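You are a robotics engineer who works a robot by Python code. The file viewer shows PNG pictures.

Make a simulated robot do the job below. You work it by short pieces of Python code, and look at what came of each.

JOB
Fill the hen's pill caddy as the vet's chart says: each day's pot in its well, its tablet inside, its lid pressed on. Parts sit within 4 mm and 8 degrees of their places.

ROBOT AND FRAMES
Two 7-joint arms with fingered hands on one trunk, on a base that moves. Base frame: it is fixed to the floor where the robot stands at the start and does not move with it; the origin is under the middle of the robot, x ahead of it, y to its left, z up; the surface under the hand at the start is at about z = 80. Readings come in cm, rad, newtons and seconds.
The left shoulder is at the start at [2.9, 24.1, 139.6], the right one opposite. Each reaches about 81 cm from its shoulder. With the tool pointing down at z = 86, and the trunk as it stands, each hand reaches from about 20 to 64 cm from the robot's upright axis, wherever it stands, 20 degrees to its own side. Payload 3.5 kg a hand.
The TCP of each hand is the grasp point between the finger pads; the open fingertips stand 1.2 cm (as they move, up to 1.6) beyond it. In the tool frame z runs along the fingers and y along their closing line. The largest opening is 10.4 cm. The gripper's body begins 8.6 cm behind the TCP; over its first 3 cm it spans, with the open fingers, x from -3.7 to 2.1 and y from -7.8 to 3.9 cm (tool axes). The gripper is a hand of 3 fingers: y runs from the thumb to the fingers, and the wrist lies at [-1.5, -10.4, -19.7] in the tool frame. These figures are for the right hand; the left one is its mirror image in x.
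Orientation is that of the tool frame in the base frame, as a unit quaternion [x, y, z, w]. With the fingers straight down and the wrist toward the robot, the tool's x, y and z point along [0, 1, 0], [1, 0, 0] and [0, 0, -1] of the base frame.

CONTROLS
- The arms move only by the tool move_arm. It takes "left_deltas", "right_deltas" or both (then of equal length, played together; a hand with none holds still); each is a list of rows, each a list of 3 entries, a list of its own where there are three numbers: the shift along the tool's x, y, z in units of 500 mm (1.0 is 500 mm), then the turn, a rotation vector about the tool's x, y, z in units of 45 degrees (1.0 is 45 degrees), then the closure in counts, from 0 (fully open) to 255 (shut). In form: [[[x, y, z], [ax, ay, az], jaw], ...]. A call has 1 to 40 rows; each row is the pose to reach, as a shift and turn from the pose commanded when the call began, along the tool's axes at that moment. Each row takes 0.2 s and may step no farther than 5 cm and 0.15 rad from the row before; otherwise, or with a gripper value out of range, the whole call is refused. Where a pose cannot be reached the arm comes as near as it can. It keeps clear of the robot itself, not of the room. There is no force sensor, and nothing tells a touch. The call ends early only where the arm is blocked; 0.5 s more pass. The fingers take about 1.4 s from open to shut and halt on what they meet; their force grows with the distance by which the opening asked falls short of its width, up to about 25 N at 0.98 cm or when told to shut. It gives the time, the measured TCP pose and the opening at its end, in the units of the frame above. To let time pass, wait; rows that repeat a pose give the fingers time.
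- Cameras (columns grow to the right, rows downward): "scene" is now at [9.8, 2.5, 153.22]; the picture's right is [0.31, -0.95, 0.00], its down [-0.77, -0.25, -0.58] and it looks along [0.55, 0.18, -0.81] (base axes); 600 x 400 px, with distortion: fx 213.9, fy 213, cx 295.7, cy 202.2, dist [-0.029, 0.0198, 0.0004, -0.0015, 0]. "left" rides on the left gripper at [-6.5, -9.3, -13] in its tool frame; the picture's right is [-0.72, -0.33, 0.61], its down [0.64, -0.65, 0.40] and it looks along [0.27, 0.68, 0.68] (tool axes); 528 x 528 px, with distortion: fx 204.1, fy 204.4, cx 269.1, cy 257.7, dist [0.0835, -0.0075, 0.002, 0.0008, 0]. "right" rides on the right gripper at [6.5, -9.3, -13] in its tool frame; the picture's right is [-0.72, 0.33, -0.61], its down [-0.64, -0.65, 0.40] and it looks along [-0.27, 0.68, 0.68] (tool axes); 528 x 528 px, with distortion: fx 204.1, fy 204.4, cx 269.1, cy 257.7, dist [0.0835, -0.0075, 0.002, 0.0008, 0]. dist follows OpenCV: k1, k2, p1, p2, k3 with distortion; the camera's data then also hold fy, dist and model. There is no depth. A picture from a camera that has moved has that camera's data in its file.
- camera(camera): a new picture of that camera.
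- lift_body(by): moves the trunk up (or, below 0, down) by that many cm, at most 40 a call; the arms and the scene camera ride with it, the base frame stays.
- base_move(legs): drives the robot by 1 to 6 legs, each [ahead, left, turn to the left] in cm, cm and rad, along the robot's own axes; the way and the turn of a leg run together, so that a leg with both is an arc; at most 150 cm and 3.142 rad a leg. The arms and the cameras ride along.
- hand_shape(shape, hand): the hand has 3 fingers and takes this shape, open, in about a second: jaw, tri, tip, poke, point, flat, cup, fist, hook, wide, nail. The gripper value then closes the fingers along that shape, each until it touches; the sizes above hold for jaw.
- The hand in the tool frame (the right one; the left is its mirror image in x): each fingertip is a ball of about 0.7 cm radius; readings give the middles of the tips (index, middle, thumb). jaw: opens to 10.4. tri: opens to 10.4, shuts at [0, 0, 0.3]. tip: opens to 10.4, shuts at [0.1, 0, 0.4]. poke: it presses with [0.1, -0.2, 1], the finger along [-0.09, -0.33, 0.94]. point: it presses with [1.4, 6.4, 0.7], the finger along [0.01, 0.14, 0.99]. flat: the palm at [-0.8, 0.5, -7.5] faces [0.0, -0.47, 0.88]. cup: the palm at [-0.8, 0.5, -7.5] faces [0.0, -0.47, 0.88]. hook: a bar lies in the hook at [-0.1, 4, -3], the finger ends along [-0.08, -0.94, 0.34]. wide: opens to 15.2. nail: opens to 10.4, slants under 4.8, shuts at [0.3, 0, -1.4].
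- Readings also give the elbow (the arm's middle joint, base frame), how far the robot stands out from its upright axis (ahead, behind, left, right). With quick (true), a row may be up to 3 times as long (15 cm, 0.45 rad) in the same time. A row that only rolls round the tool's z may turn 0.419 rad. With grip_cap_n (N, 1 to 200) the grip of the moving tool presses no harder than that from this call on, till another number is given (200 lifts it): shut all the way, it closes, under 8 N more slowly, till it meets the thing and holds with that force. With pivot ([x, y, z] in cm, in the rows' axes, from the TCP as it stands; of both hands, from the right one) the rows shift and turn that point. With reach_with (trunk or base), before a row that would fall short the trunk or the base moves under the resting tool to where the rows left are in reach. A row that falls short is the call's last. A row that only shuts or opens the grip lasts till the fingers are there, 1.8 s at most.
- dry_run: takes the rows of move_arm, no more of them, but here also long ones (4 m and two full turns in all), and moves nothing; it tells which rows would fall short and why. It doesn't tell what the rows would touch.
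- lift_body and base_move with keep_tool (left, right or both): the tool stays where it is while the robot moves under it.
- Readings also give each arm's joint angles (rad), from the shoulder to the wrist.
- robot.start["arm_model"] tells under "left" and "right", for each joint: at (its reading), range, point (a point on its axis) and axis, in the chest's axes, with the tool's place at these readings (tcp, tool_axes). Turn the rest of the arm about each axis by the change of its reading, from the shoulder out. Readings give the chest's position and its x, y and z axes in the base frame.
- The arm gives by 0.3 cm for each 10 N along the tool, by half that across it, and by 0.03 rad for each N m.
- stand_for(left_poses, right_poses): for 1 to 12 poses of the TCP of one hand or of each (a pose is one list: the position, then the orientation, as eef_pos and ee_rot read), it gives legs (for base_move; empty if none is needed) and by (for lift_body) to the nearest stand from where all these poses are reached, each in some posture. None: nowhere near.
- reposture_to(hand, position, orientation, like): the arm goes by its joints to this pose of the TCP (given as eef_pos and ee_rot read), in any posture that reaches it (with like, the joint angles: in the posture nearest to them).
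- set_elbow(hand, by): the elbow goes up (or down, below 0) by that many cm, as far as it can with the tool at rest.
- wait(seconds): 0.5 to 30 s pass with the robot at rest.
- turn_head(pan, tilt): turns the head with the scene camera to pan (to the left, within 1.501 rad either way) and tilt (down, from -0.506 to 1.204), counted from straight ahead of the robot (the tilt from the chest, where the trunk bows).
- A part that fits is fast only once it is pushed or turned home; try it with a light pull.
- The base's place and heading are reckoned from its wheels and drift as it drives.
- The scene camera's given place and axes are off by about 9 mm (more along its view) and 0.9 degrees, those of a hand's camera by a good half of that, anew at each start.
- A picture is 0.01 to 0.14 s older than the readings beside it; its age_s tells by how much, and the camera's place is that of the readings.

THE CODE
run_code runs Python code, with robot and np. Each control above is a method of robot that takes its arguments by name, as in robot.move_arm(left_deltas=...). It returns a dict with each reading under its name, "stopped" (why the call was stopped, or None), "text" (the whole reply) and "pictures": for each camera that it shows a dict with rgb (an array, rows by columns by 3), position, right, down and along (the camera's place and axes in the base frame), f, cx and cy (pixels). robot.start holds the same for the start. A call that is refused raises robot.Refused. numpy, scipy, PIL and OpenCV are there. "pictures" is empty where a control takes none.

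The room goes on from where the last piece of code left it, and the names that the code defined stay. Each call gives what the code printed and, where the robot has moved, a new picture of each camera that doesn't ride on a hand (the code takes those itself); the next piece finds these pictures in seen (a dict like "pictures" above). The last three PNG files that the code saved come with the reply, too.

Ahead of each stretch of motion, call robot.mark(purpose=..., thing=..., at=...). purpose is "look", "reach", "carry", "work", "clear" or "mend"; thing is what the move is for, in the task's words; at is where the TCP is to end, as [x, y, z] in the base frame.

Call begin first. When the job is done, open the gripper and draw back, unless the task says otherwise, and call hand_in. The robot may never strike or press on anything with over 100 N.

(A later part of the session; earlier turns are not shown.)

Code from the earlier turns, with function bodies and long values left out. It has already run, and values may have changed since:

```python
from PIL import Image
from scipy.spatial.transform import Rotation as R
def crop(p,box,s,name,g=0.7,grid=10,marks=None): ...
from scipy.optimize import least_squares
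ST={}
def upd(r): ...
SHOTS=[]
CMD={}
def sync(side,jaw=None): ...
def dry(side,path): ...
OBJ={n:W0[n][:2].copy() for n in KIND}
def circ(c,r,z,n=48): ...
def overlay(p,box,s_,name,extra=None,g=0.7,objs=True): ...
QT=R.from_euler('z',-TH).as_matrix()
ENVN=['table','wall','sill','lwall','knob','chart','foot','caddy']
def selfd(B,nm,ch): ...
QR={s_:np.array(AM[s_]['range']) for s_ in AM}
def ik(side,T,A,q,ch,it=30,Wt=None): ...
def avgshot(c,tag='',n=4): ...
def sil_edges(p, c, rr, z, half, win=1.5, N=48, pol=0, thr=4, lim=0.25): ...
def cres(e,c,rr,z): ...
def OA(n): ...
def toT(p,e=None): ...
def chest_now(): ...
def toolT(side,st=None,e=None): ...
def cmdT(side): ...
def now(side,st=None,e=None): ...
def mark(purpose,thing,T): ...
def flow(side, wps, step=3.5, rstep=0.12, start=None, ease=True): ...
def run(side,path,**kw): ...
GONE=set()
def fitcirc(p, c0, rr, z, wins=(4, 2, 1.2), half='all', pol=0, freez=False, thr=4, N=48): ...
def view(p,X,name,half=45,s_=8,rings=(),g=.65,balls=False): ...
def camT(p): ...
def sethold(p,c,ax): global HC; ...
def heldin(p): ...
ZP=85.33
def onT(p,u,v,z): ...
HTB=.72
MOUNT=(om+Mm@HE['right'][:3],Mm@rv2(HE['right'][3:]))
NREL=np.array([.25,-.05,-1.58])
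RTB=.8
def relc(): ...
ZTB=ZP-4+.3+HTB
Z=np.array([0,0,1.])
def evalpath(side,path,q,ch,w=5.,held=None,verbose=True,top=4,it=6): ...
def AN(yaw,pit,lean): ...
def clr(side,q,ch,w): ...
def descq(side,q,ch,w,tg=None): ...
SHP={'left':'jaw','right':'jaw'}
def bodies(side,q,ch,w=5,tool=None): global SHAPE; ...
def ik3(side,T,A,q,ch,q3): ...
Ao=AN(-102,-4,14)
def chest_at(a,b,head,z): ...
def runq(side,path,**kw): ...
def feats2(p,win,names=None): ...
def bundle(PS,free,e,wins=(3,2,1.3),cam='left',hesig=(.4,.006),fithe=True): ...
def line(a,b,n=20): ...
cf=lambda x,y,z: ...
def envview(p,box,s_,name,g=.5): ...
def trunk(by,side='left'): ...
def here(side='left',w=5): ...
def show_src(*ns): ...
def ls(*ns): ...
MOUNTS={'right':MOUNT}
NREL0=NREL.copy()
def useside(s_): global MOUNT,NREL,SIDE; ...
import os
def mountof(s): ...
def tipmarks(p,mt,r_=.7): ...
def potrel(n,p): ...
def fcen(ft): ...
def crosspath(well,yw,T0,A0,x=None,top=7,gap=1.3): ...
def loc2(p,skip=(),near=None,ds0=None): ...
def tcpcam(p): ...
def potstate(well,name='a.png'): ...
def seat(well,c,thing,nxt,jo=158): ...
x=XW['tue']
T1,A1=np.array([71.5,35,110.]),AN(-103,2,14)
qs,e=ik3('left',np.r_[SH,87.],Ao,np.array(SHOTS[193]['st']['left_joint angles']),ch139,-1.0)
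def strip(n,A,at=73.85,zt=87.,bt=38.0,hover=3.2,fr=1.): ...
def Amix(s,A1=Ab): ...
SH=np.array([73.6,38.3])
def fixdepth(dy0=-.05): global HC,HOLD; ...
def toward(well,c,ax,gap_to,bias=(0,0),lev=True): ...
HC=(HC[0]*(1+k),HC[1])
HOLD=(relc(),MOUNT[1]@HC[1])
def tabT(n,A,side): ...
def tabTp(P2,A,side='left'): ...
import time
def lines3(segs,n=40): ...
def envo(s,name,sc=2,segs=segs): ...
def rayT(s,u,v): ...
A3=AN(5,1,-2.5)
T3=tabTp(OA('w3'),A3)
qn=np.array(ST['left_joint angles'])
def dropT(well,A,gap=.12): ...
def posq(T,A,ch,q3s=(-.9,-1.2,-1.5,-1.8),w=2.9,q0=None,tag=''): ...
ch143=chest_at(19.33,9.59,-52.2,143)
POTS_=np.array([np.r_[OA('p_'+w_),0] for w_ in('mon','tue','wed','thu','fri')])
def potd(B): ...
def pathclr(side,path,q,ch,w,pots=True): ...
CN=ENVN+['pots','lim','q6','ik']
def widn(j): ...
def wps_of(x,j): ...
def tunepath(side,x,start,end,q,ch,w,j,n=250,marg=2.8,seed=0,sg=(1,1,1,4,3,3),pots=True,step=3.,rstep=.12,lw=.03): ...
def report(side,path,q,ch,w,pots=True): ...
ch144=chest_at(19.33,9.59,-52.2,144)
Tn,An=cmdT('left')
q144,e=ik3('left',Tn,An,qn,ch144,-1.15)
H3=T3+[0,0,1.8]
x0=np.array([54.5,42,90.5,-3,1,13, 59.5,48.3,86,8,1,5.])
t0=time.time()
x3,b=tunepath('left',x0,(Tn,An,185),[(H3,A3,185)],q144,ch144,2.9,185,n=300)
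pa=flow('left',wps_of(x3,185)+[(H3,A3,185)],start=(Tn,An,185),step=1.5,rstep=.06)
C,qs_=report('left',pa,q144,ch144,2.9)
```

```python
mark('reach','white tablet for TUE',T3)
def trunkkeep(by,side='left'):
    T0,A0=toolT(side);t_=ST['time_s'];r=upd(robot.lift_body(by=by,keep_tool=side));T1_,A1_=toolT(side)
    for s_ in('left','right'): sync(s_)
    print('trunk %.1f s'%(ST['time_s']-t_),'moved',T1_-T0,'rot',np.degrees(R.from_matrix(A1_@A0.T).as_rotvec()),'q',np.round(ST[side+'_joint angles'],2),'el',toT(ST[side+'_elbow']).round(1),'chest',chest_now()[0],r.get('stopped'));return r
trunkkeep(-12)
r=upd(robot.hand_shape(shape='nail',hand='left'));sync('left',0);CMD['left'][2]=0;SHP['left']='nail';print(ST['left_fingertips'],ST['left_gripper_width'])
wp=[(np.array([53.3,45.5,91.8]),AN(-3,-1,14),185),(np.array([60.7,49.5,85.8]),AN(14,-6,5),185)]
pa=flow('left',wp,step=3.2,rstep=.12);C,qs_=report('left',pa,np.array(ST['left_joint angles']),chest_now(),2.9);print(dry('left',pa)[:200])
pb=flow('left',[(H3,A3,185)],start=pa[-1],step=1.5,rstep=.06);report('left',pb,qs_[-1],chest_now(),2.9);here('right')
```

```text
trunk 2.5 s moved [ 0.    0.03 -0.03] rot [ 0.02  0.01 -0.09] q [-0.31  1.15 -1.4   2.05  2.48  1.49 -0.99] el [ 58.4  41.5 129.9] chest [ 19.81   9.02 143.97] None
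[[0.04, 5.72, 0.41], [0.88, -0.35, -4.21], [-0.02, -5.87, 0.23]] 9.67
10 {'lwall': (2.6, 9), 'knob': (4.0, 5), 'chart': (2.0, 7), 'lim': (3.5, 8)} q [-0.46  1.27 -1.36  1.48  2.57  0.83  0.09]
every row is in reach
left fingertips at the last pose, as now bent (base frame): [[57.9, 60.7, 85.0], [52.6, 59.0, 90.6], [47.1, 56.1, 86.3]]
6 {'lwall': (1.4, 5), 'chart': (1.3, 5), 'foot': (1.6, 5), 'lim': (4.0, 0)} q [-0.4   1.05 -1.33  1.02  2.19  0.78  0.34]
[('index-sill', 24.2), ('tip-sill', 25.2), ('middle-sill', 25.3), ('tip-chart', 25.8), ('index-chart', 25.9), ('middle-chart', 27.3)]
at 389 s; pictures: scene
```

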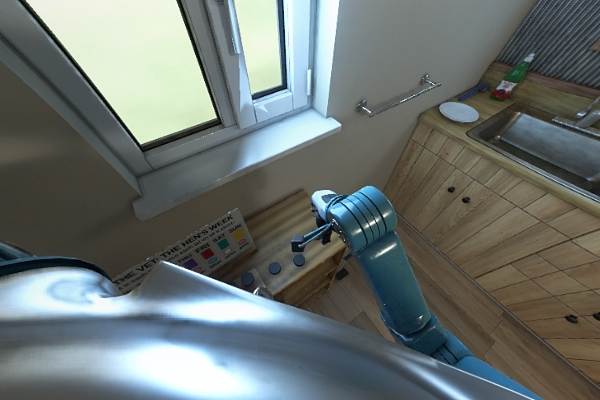

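```python
pa=[(a,b,min(185,40*(i+1))) for i,(a,b,j) in enumerate(pa)]
runq('left',pa);here(w=2.9)
p=avgshot('left','gap mouth',3);loc2(p,near=OA('w3'));print(ST['left_fingertips'])
B,nm=now('left')[:2];k=np.isin(nm,['tip','index','middle','thumb'])
envview(p,(130,130,430,430),3,'a.png');overlay(p,(0,0,528,528),2,'b.png',objs=False,g=.6)
```

```text
t 393.2 at [60.79 49.61 85.85] err [0.09 0.11 0.05] rot [-0.2  -0.15  0.33] w 2.97 el [ 58.8  43.1 133.4] chest 143.97
   q [-0.49  1.27 -1.32  1.47  2.57  0.83  0.09]
[('palm-chart', 2.4), ('middle-lwall', 2.5), ('wrist-lwall', 2.6), ('palm-lwall', 2.6), ('flange-lwall', 2.9), ('index-chart', 3.3)]
no features
[[-0.22, 2.17, -1.44], [0.9, -0.32, -4.7], [-0.23, -2.24, -1.49]]
at 393 s; pictures: scene, a.png, b.png
```

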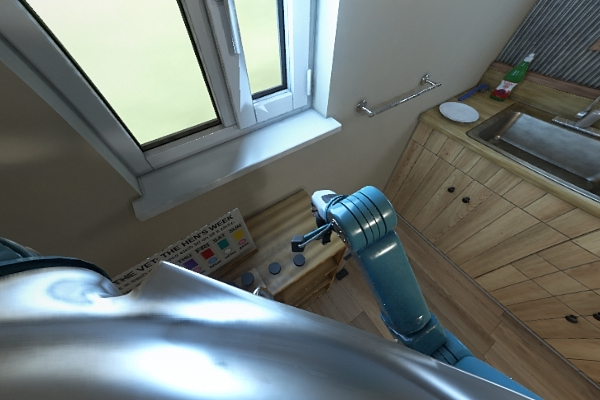

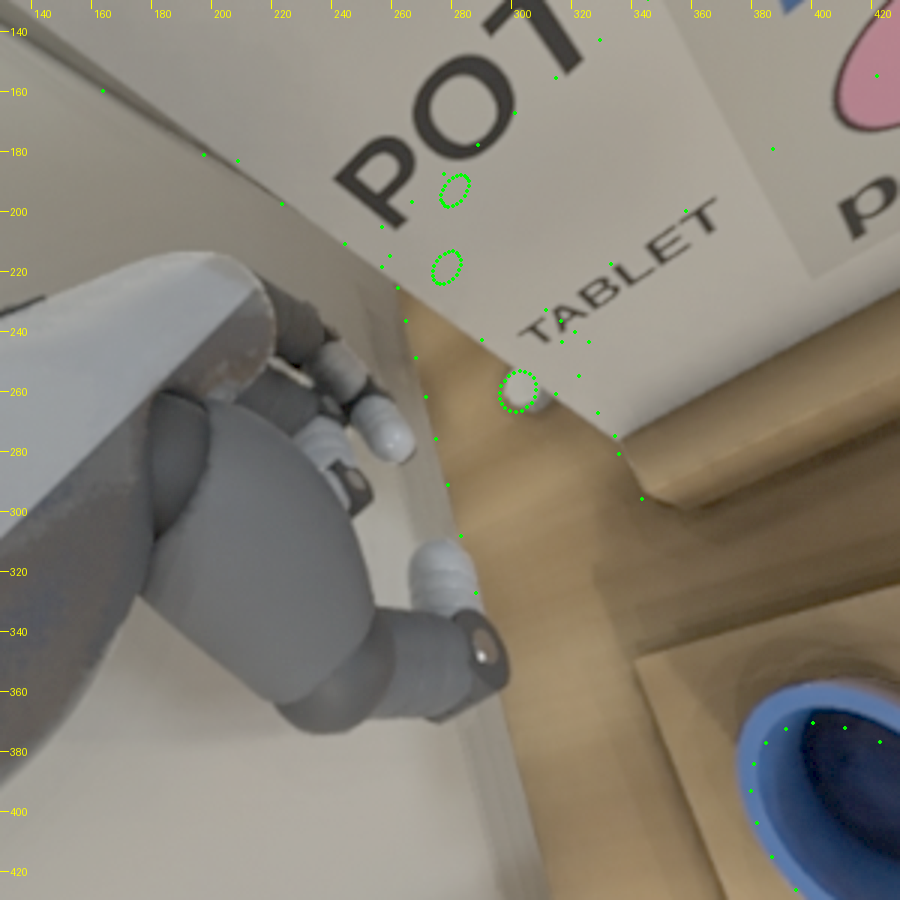

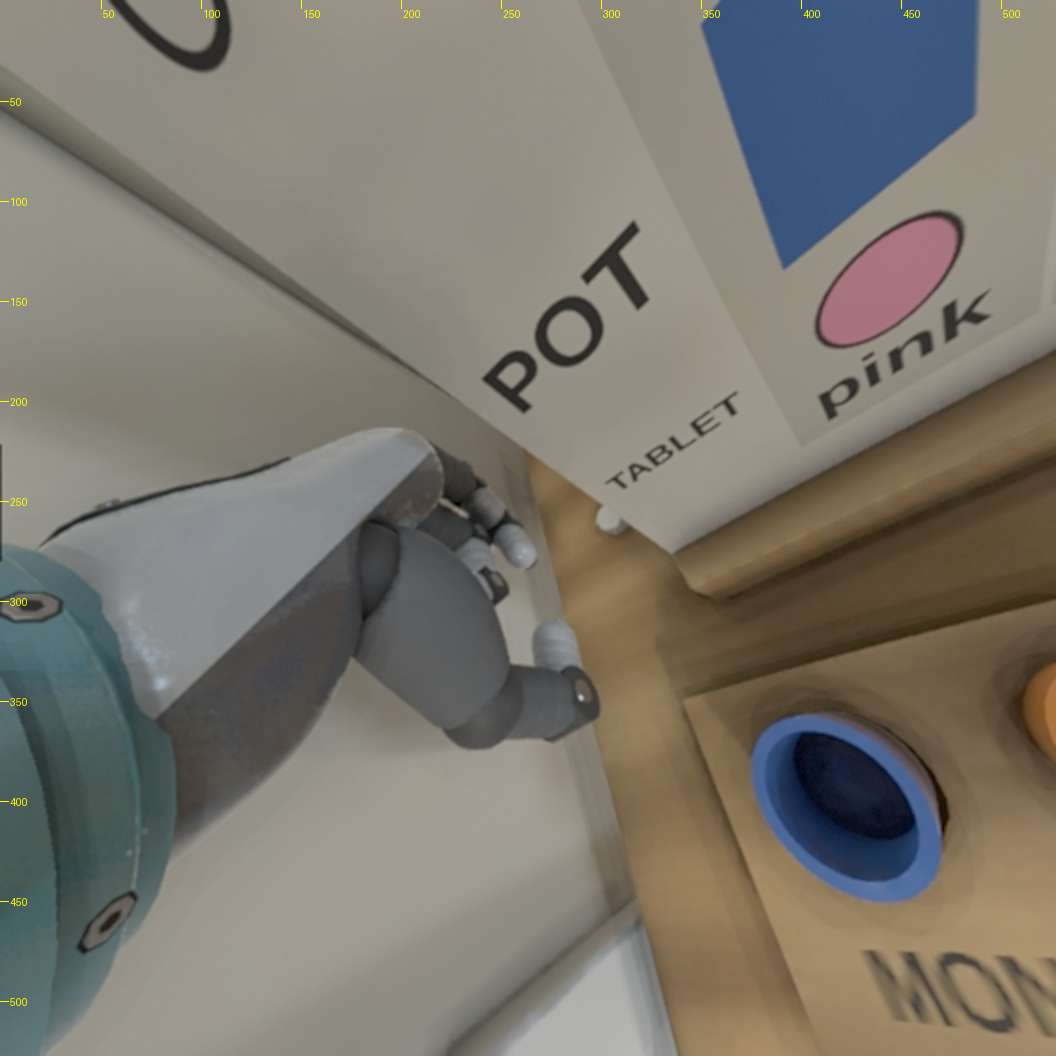

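```python
ls('feats','coarse','tabview','tabfit')
pb=flow('left',[(H3+[0,.08,0],A3,185)],step=1.8,rstep=.07);report('left',pb,np.array(ST['left_joint angles']),chest_now(),2.9);assert dry('left',pb).startswith('every');runq('left',pb);here(w=2.9)
p=avgshot('left','w3 at',4);loc2(p,near=OA('w3'));envview(p,(200,200,420,420),4,'a.png');overlay(p,(0,0,528,528),2,'b.png',objs=False,g=.6)
```

```text
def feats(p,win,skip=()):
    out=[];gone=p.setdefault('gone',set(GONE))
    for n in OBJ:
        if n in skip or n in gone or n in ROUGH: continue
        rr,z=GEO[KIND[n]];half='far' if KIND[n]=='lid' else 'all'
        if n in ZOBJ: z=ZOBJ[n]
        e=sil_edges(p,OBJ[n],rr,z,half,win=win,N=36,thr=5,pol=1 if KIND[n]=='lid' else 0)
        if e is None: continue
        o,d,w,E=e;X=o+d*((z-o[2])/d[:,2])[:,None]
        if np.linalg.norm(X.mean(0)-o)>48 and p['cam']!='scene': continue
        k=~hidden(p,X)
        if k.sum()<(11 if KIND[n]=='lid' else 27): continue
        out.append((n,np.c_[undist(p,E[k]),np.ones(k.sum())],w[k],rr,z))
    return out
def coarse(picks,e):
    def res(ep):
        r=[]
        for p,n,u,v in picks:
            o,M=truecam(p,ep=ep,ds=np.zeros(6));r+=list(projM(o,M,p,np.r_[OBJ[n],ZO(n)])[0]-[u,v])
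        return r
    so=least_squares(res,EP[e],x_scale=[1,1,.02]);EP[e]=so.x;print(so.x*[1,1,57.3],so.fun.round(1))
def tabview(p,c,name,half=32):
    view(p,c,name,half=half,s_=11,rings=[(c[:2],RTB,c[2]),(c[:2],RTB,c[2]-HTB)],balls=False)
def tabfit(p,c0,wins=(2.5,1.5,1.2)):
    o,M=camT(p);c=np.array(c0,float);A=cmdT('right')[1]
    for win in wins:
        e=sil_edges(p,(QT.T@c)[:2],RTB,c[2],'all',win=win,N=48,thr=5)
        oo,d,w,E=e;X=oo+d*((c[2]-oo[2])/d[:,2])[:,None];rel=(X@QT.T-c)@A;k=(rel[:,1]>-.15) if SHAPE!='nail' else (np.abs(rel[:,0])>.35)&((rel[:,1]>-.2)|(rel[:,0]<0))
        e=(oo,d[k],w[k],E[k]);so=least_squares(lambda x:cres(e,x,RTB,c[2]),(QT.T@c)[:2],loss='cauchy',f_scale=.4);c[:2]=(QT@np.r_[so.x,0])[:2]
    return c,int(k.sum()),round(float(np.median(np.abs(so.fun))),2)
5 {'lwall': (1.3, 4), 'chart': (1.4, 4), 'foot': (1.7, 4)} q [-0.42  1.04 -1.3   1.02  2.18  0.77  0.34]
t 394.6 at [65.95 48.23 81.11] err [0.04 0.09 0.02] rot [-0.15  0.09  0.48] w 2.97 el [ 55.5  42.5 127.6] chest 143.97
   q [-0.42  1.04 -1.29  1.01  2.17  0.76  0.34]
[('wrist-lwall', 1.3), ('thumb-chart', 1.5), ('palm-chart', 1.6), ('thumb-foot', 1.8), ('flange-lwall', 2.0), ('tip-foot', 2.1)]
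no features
at 395 s; pictures: scene, a.png, b.png
```

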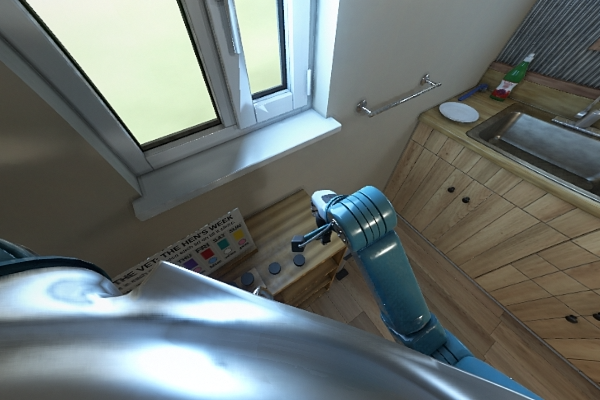

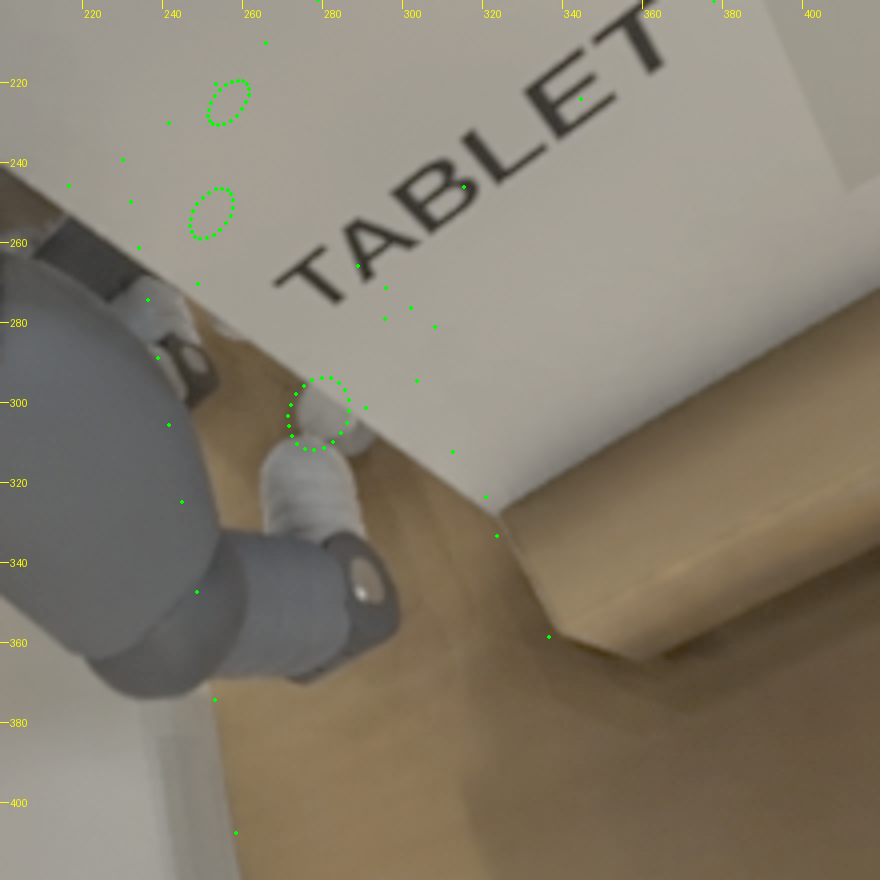

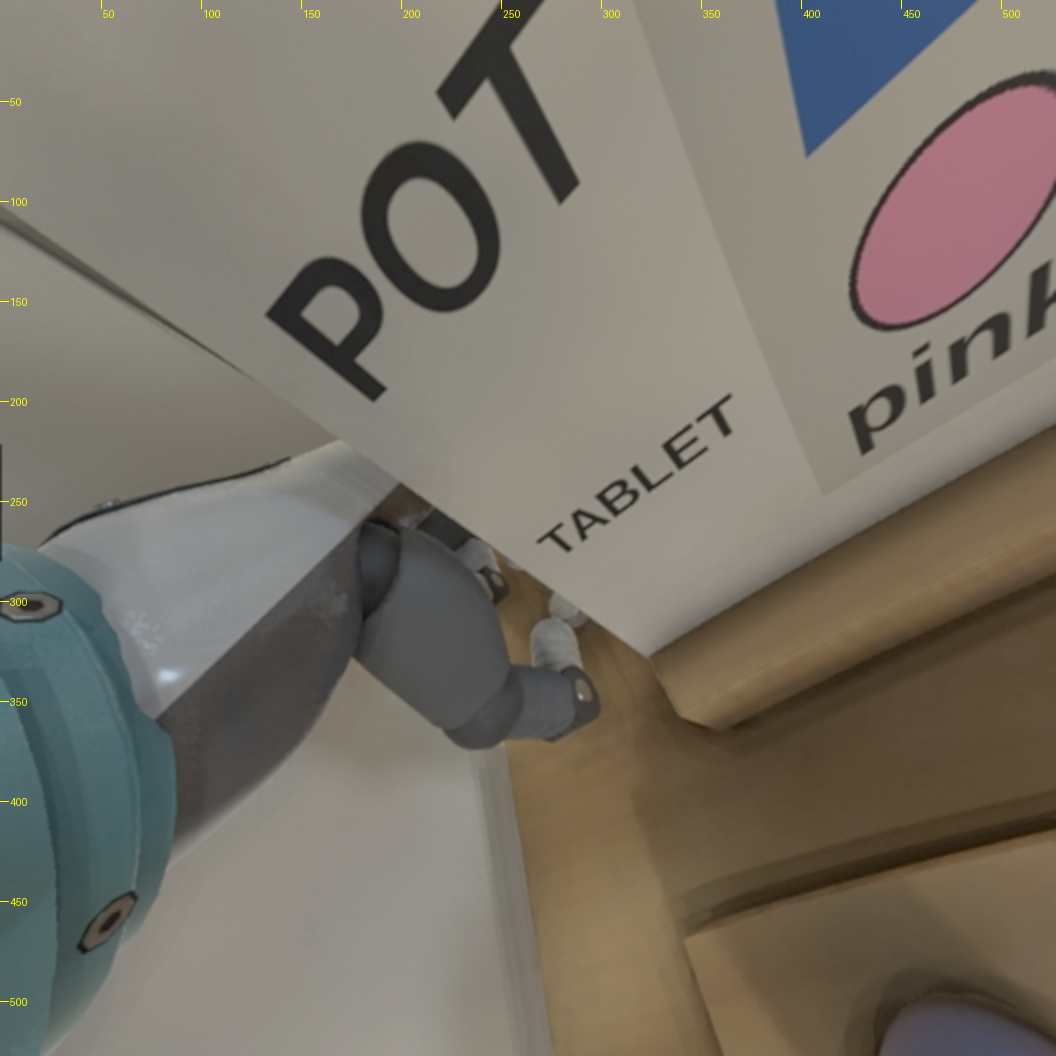

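```python
pm=SHOTS[-2];print(pm['tag'],p['tag'])
overlay(pm,(360,340,490,470),6,'a.png',extra=np.concatenate([circ(OA('p_mon'),1.43,ZP,28),circ(OA('p_mon'),1.79,ZP,28)])@QT,objs=False,g=.6)
crop(p,(262,285,302,325),20,'b.png',g=.8,grid=5)
crop(pm,(285,242,325,282),20,'c.png',g=.8,grid=5)
```

```text
gap mouth w3 at
at 395 s; pictures: a.png, b.png, c.png
```

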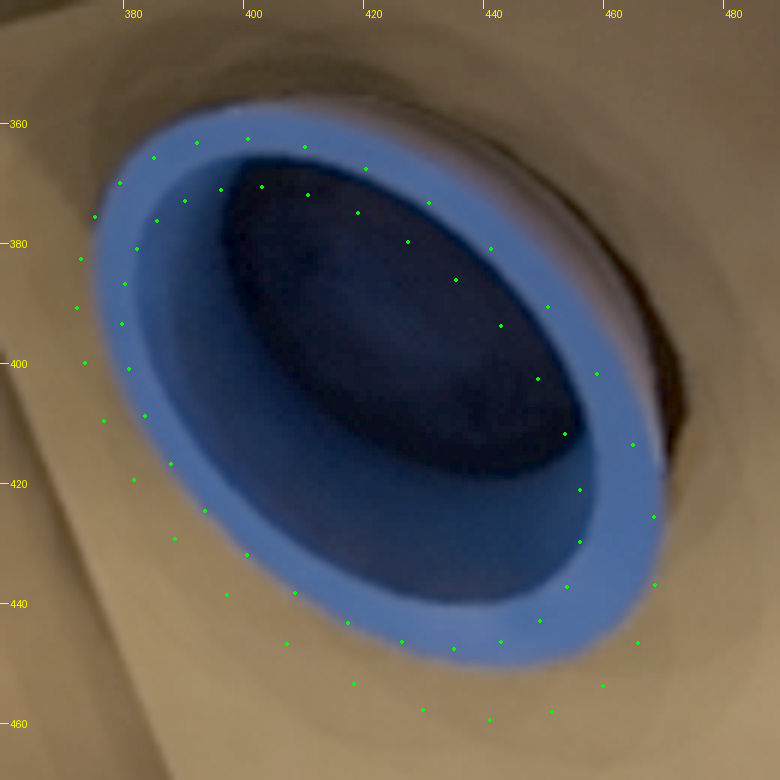

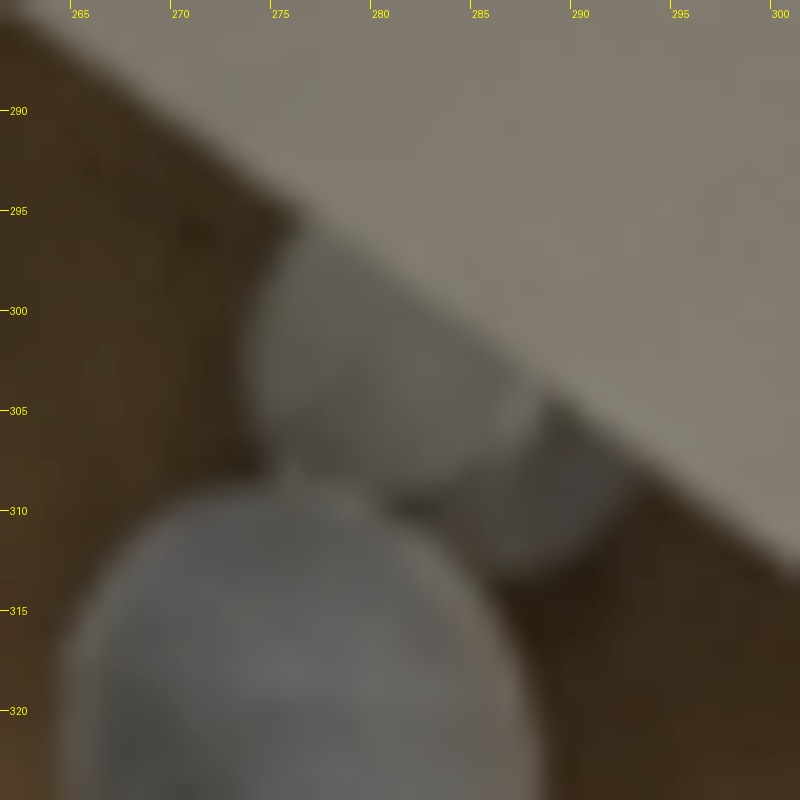

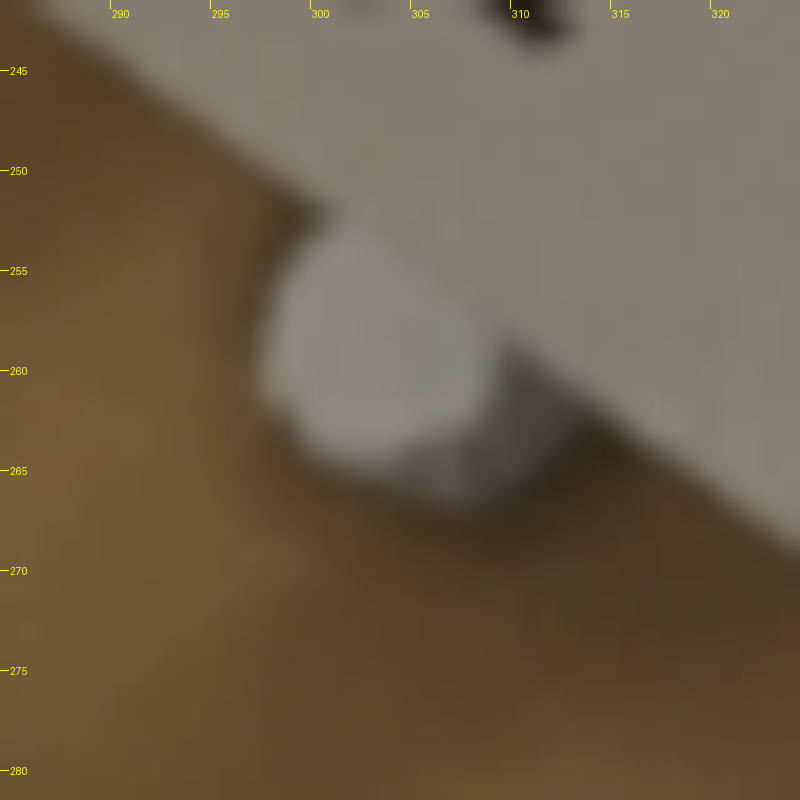

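```python
def ringres(s,ds,uvs,c,rr,z):
    sv=s.get('ds');s['ds']=np.r_[ds,0,0,0];X=np.array([onT(s,u,v,z) for u,v in uvs]);o=camT(s)[0];s['ds']=sv
    return (np.linalg.norm(X[:,:2]-c,axis=1)-rr)/np.linalg.norm(X-o,axis=1)*204/.4
po=[(375.5,384),(403,356.5),(470.3,424),(443,451)];pi_=[(382,385),(404,365),(458.7,420),(436,440.2)]
t1=[(297.4,260),(298.5,255),(300,264),(303,265),(307.5,263),(309.3,259)];t2=[(273.5,302),(275,297.8),(274.8,307),(283.5,308.7),(287,307),(288.8,304.5)];t2b=[(288,313.5),(291.5,311.7),(293.5,308.5)]
def res(x):
    d1,d2,c,cp=x[:3],x[3:6],x[6:8],x[8:10]
    return np.r_[ringres(pm,d1,po,cp,1.79,ZP)/2,ringres(pm,d1,pi_,cp,1.43,ZP)/2,ringres(pm,d1,t1,c,.77,80.88),ringres(p,d2,t2,c,.77,80.88),ringres(p,d2,t2b,c,.77,80.16),(d1-[.12,.15,.12])/.15,(d2-d1)/.12,(c-OA('w3'))/.1,(cp-OA('p_mon'))/.06]
so=least_squares(res,np.r_[np.zeros(6),OA('w3'),OA('p_mon')]);x_=so.x;print(x_,so.fun.round(1))
pm['ds']=np.r_[x_[:3],0,0,0];p['ds']=np.r_[x_[3:6],0,0,0];c=np.r_[x_[6:8],80.88];o,M=camT(p);rel=MOUNT[0]+MOUNT[1]@(M.T@(c-o));T,A=cmdT('left');print('rel',rel,'G',T+A@(rel-NREL),'T3',T3,'tcp by cam - cmd',tcpcam(p)-T,NREL)
crop(pm,(235,255,305,375),7,'a.png',g=.7,marks=tipmarks(pm,MOUNT))
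pr_=[s for s in SHOTS if s.get('tag')=='white at'][0];crop(pr_,(233,255,303,375),7,'b.png',g=.7,marks=tipmarks(pr_,MOUNTS['right']));print(pr_['st']['right_fingertips'],pm['st']['left_fingertips'])
im=Image.open('b.png').transpose(Image.FLIP_LEFT_RIGHT);a_=Image.open('a.png');c_=Image.new('RGB',(980,840));c_.paste(a_,(0,0));c_.paste(im,(490,0));c_.save('c.png');os.remove('a.png');os.remove('b.png')
```

```text
[-0.23  0.2  -0.01 -0.01  0.29 -0.07 65.81 47.87 53.33 43.04] [-0.9  0.4 -0.6 -0.6  0.  -0.1 -0.1 -0.2  0.2  0.7 -0.7  0.1  0.7 -0.5
  1.7  1.4 -0.4 -3.6 -0.7  0.3  1.7  3.   2.3 -2.3  0.4 -0.9  1.9  0.7
 -0.5 -0.4 -0.   1.1 -0.3]
rel [-0.52 -0.13  0.23] G [65.9  47.79 79.3 ] T3 [65.91 48.06 79.29] tcp by cam - cmd [-0.03  0.27 -0.01] [-0.25 -0.05 -1.58]
[[0.14, 2.14, -1.41], [-0.74, -0.41, -4.72], [0.21, -2.33, -1.53]] [[-0.22, 2.17, -1.44], [0.9, -0.32, -4.7], [-0.23, -2.24, -1.49]]
at 395 s; pictures: c.png
```

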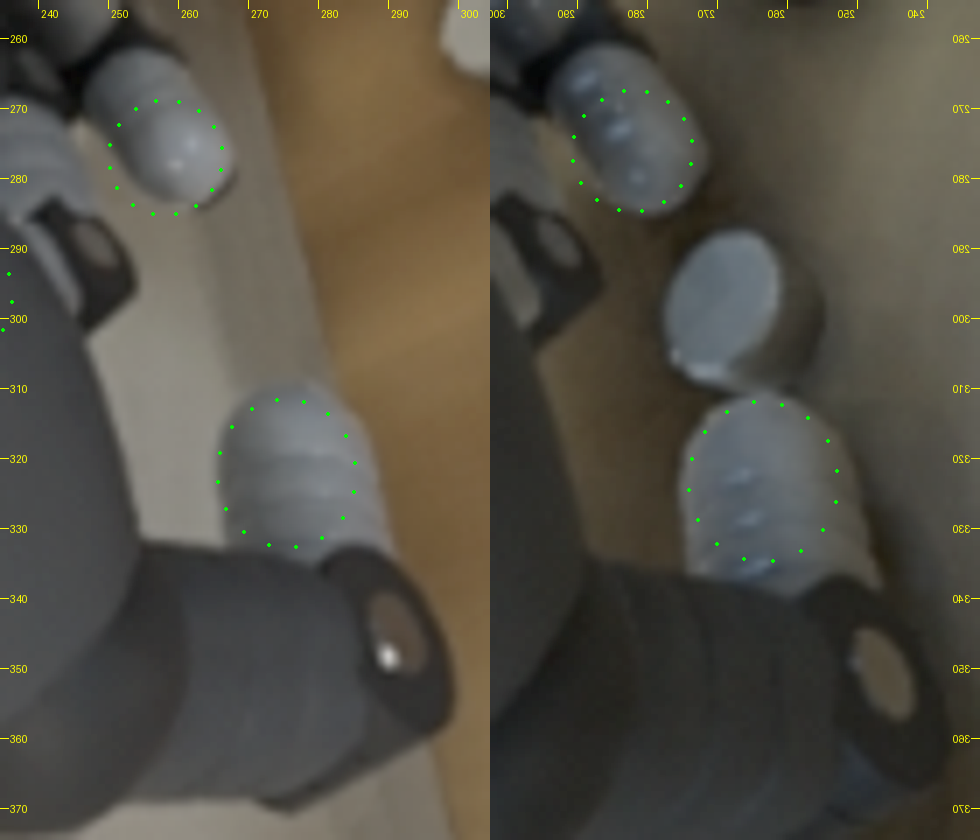

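```python
OBJ['w3']=(QT.T@c)[:2];G=T+A@(rel-NREL)+[0,0,-.05];mark('reach','white tablet for TUE',G)
runq('left',[((T+G)/2+np.r_[(G-T)[:2]*.3,0],A,185),(G+[0,0,.2],A,185),(G,A,185),(G,A,255)],grip_cap_n=5);print(ST['left_fingertips'])
pc=avgshot('left','w3 closed',3);crop(pc,(240,260,310,345),9,'a.png',g=.7)
mark('carry','white tablet into the TUE pot',dropT('tue',A))
runq('left',[(G+[0,0,.8],A,255),(G+[-.1,.1,1.6],A,255)]);print(ST['left_fingertips'])
p=avgshot('left','w3 lifted',3);crop(p,(240,260,310,345),9,'b.png',g=.7);GONE.add('w3')
```

```text
t 397.2 at [66.03 47.72 79.27] err [ 0.14 -0.07  0.02] rot [0.09 0.   0.49] w 1.08 el [ 54.1  41.3 125.8] chest 143.97
   q [-0.38  0.96 -1.29  0.89  2.13  0.72  0.37]
[[-0.43, 1.13, -1.32], [0.96, -0.38, -5.25], [-0.33, -1.45, -1.57]]
t 398.0 at [66.   47.88 80.99] err [ 0.2  -0.01  0.14] rot [-0.08 -0.16  0.4 ] w 1.05 el [ 55.2  42.4 127.6] chest 143.97
   q [-0.42  1.03 -1.28  1.01  2.19  0.76  0.32]
[[-0.28, 1.27, -1.35], [0.91, -0.31, -5.55], [-0.33, -1.45, -1.57]]
at 398 s; pictures: scene, a.png, b.png
```

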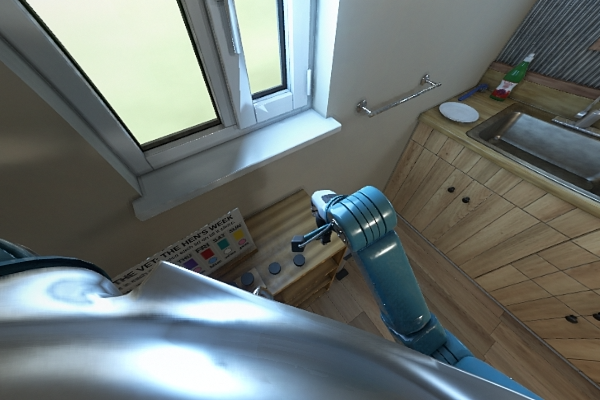

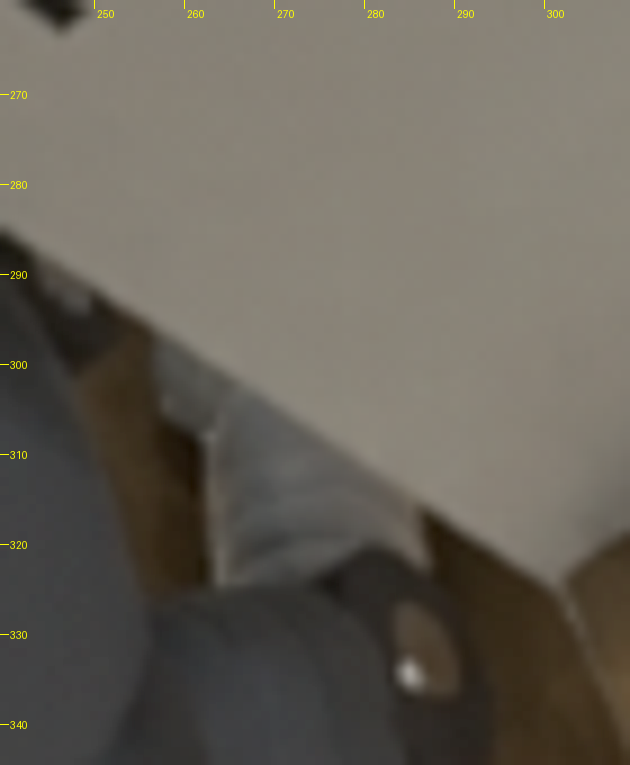

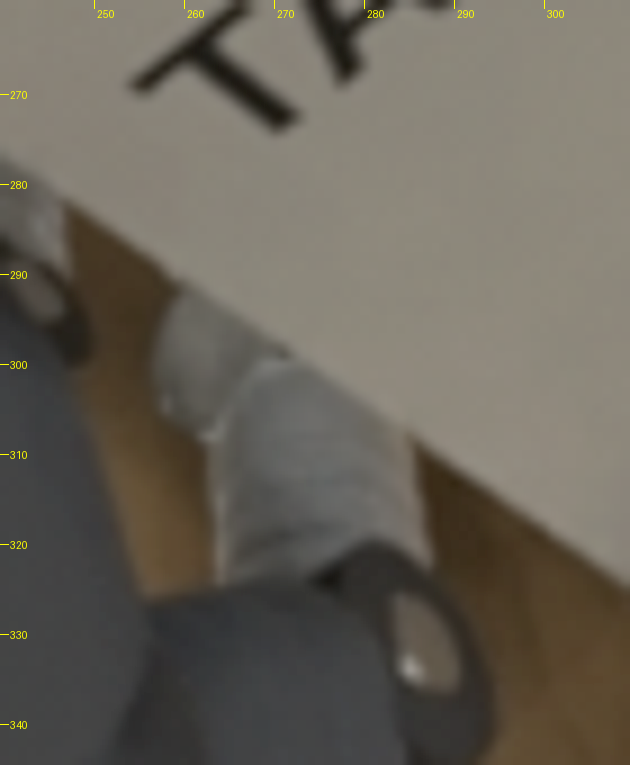

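```python
print([(s['tag'],s['st']['right_gripper_width'],s['st']['right_fingertips']) for s in SHOTS if s['cam']=='right' and 'lifted' in s.get('tag','') and s['st']['right_gripper_width']<1.8])
Ad=AN(8,1,-2.5);Td=dropT('tue',Ad,.9);T,A=cmdT('left');qn=np.array(ST['left_joint angles']);ch=chest_now()
x0=np.array([61,49.3,85,14,-5,5, 55.5,44,88,12,-2,7.])
xo,b=tunepath('left',x0,(T,A,255),[(Td+[0,.6,1.2],Ad,255),(Td,Ad,255)],qn,ch,1.1,255,n=120,marg=2.4,sg=(.7,.7,.7,3,2,2));print(xo.reshape(-1,6).round(1),b)
pa=flow('left',wps_of(xo,255)+[(Td+[0,.6,1.2],Ad,255),(Td,Ad,255)],step=2.4,rstep=.1);C,_=report('left',pa,qn,ch,1.1);print(C[:,[3,4,5,6,8]].round(1).T)
```

```text
[('blue lifted', 0.85, [[0.63, 1.06, 0.43], [-1.09, 0.89, 0.44], [0.09, -1.47, 0.2]]), ('pinkR lifted', 0.71, [[0.6, 0.5, 0.32], [-1.14, 0.96, 0.34], [0.13, -1.39, 0.29]]), ('pinkR lifted', 0.5, [[0.59, 0.74, 0.34], [-1.09, 1.0, 0.52], [0.11, -1.29, 0.27]]), ('nail lifted', 1.04, [[0.27, 1.09, -1.32], [-0.97, -0.42, -5.29], [0.2, -1.46, -1.49]]), ('pinkF lifted', 1.08, [[0.3, 1.25, -1.27], [-0.93, -0.39, -5.63], [0.29, -1.35, -1.54]]), ('white lifted', 0.99, [[0.28, 1.18, -1.29], [-0.91, -0.27, -5.62], [0.36, -1.4, -1.58]])]
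[[62.2 49.7 85.4 19.8 -4.7  3.7]
 [54.3 45.7 89.  13.2  2.6  8.1]] 10.681138100976154
13 {'lwall': (1.9, 0), 'knob': (2.9, 7), 'chart': (1.6, 0), 'foot': (2.1, 0), 'pots': (0.5, 12), 'lim': (2.5, 7)} q [-0.47  1.08 -1.29  1.71  2.49  1.27 -0.15]
[[ 1.9  2.1  2.1  2.2  2.9  3.8  4.6  4.6  4.7  5.   5.2  5.2  5.2]
 [10.5 10.1  9.5  8.4  6.5  4.7  3.4  2.9  3.1  3.6  4.2  4.6  4.8]
 [ 1.6  2.   2.2  2.3  2.5  2.3  2.5  2.9  3.4  3.7  3.9  3.9  3.8]
 [ 2.1  3.4  4.4  5.3  5.8  6.3  6.9  7.5  7.4  7.2  6.7  5.8  5.1]
 [ 6.5  6.4  6.   5.3  4.4  4.1  4.1  4.   3.8  3.4  2.7  1.4  0.5]]
at 398 s; pictures: none, as the robot has not moved
```

```python
assert dry('left',pa).startswith('every');runq('left',pa)
def tabfit(p,c0,wins=(2.5,1.5,1.2)):
    o,M=camT(p);c=np.array(c0,float);A=cmdT(SIDE)[1]*([1,1,1] if SIDE=='right' else [-1,1,1])
    for win in wins:
        e=sil_edges(p,(QT.T@c)[:2],RTB,c[2],'all',win=win,N=48,thr=5)
        oo,d,w,E=e;X=oo+d*((c[2]-oo[2])/d[:,2])[:,None];rel=(X@QT.T-c)@A;k=(np.abs(rel[:,0])>.35)&((rel[:,1]>-.2)|(rel[:,0]<0))
        e=(oo,d[k],w[k],E[k]);so=least_squares(lambda x:cres(e,x,RTB,c[2]),(QT.T@c)[:2],loss='cauchy',f_scale=.4);c[:2]=(QT@np.r_[so.x,0])[:2]
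    return c,int(k.sum()),round(float(np.median(np.abs(so.fun))),2)
def holdtab(rel=None):
    global HC,HOLD
    ft=np.array(ST[SIDE+'_fingertips']);rel=np.array([(ft[0,0]+ft[2,0])/2,(ft[0,1]+ft[2,1])/2,-1.52]) if rel is None else rel
    ax=cmdT(SIDE)[1].T@Z;HC=(MOUNT[1].T@(rel-MOUNT[0]),MOUNT[1].T@ax);HOLD=(rel,ax)
holdtab();p=avgshot('left','tab over tue',4);loc2(p,near=OA('tue'));c0=heldin(p)[0];c,n_,r_=tabfit(p,c0,wins=(4,2,1.2));sethold(p,c,Z)
f_=fitcirc(p,OA('p_tue'),1.43,ZP,wins=(2,1.2));print('tab',c,'by fingers',c0,n_,r_,'in tool',relc(),'pot',OA('p_tue'),f_,'corr',OA('p_tue')-c[:2],'gap',c[2]-HTB-ZP,ST['left_fingertips'])
view(p,c,'a.png',half=36,s_=10,rings=[(c[:2],RTB,c[2]),(c[:2],RTB,c[2]-HTB),(OA('p_tue'),1.43,ZP)]);crop(p,(240,260,310,345),9,'b.png',g=.7)
```

```text
t 401.1 at [53.5  37.24 85.37] err [ 0.07 -0.07  0.01] rot [-0.35 -0.34  0.2 ] w 1.05 el [ 55.8  43.1 128.7] chest 143.92
   q [-0.46  1.08 -1.31  1.72  2.49  1.28 -0.14]
loc [-0.1   0.2   0.15 -0.01 -0.01  0.1 ] ['l_thu 0.20', 'p_wed 0.20']
tab [53.4  37.33 87.04] by fingers [53.32 37.18 87.04] 24 0.33 in tool [-0.17  0.02 -1.52] pot [53.38 37.13] (array([53.38, 37.07, 85.33]), 25, 0.12) corr [-0.02 -0.2 ] gap 0.9890396296551387 [[-0.28, 1.27, -1.35], [0.91, -0.31, -5.55], [-0.33, -1.45, -1.57]]
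at 401 s; pictures: scene, a.png, b.png
```

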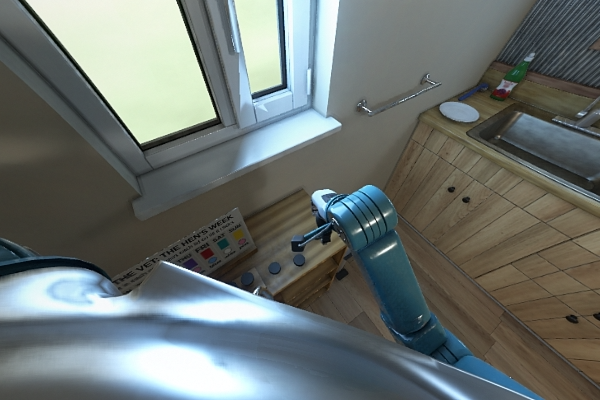

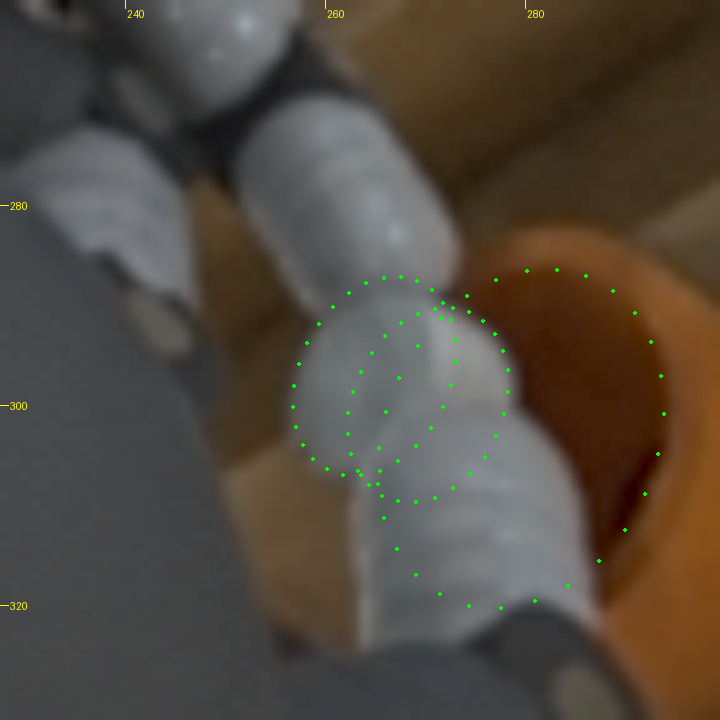

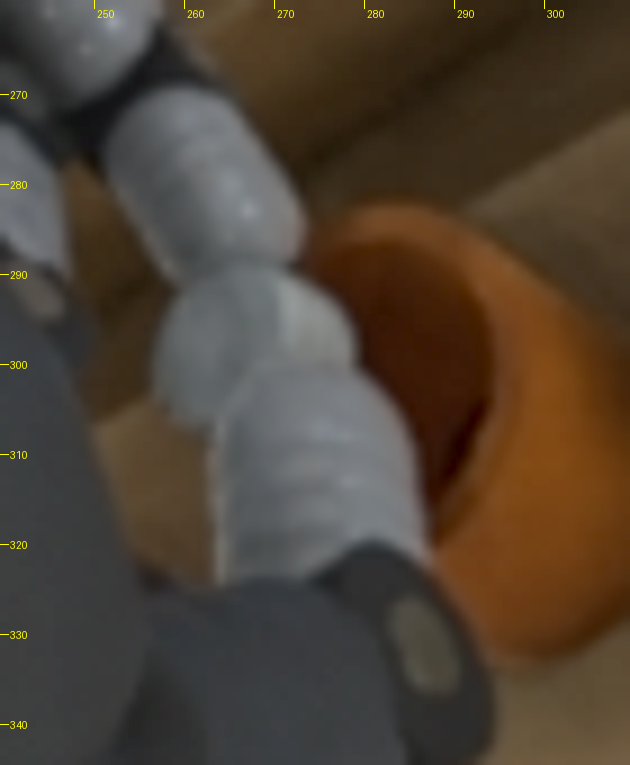

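```python
def droptab2(well,d,gap,thing,after,jo=195,w=2.6):
    s_=SIDE;T,A=cmdT(s_);T=T+[d[0],d[1],-(gap-.14)]
    run(s_,[(T+[0,0,.3],A,255),(T,A,255),(T,A,255),(T,A,jo),(T,A,jo)])
    mark('clear',thing,after[-1][0])
    path=flow(s_,[(T+[0,0,1.5],A,188)]+after,step=3.2);r=evalpath(s_,path,np.array(ST[s_+'_joint angles']),chest_now(),w=w);assert r['cl']>1.8 and dry(s_,path).startswith('every');runq(s_,path)
droptab2('tue',(.02,-.15),.99,'white tablet for TUE',[(np.array([54.5,36.5,93.]),AN(-12,6,3),185)])
p=avgshot('left','tue dropped',3);loc2(p,near=OA('tue'));view(p,np.r_[OA('tue'),84],'a.png',half=70,s_=6,g=.5)
```

```text
t 403.4 at [53.6  37.1  84.58] err [ 0.15 -0.07  0.07] rot [-0.35 -0.18  0.19] w 2.87 el [ 55.5  43.  128.1] chest 143.92
5 [('index-chart', (3.5, 0)), ('wrist-knob', (4.8, 1)), ('index-foot', (5.3, 0)), ('elbow-lwall', (6.2, 2))] lim 0.37 (5, 0) q6 1.29 self 14.3 ik 0.0 dq 0.08 q [-0.51  1.28 -1.39  1.97  2.31  1.45 -0.38] el [ 59.  43. 134.]
t 404.9 at [54.48 36.62 92.94] err [-0.02  0.12 -0.06] rot [ 0.13 -0.19  0.25] w 2.81 el [ 58.7  43.7 133.7] chest 143.92
   q [-0.52  1.28 -1.37  1.97  2.31  1.45 -0.39]
loc [ 0.07  0.21  0.13 -0.04 -0.1   0.16] ['l_fri 0.17', 'l_thu 0.20', 'p_tue 0.61', 'p_mon 0.20', 'p_wed 0.11']
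at 405 s; pictures: scene, a.png
```

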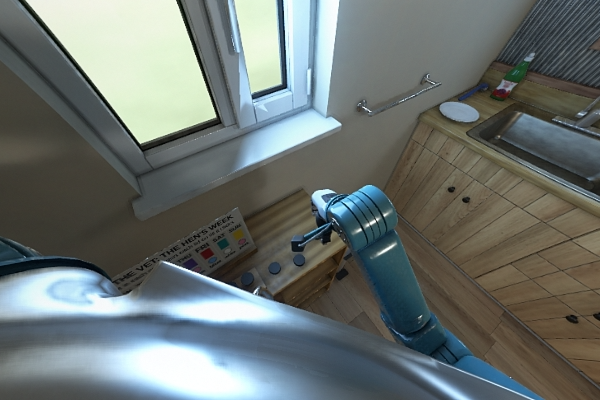

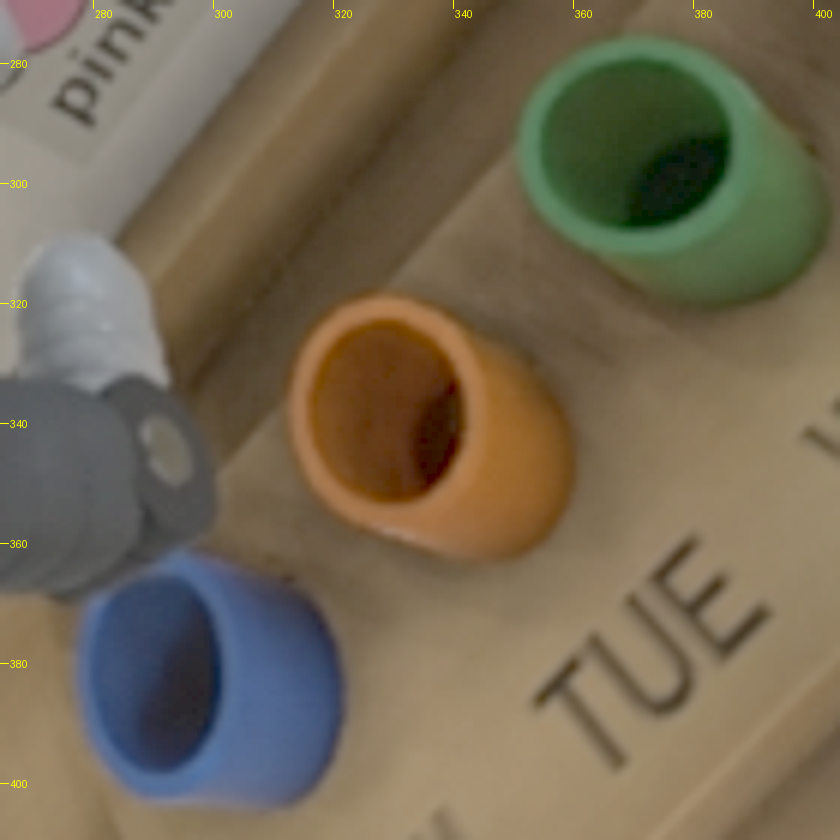

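```python
p=avgshot('left','tue dropped',8);loc2(p,near=OA('tue'));print(camT(p)[0]);c=OA('p_tue')
view(p,np.r_[c,ZP-.3],'a.png',half=22,s_=18,g=.35,rings=[(c,1.43,ZP),(c,RTB,ZTB),(c,1.43,ZTB-HTB)]);overlay(p,(0,0,528,528),2,'b.png',objs=False,g=.6)
```

```text
loc [ 0.07  0.22  0.13 -0.05 -0.1   0.15] ['l_fri 0.11', 'l_thu 0.25', 'p_tue 0.60', 'p_mon 0.22', 'p_wed 0.11']
[ 42.72  31.49 105.  ]
at 405 s; pictures: a.png, b.png
```

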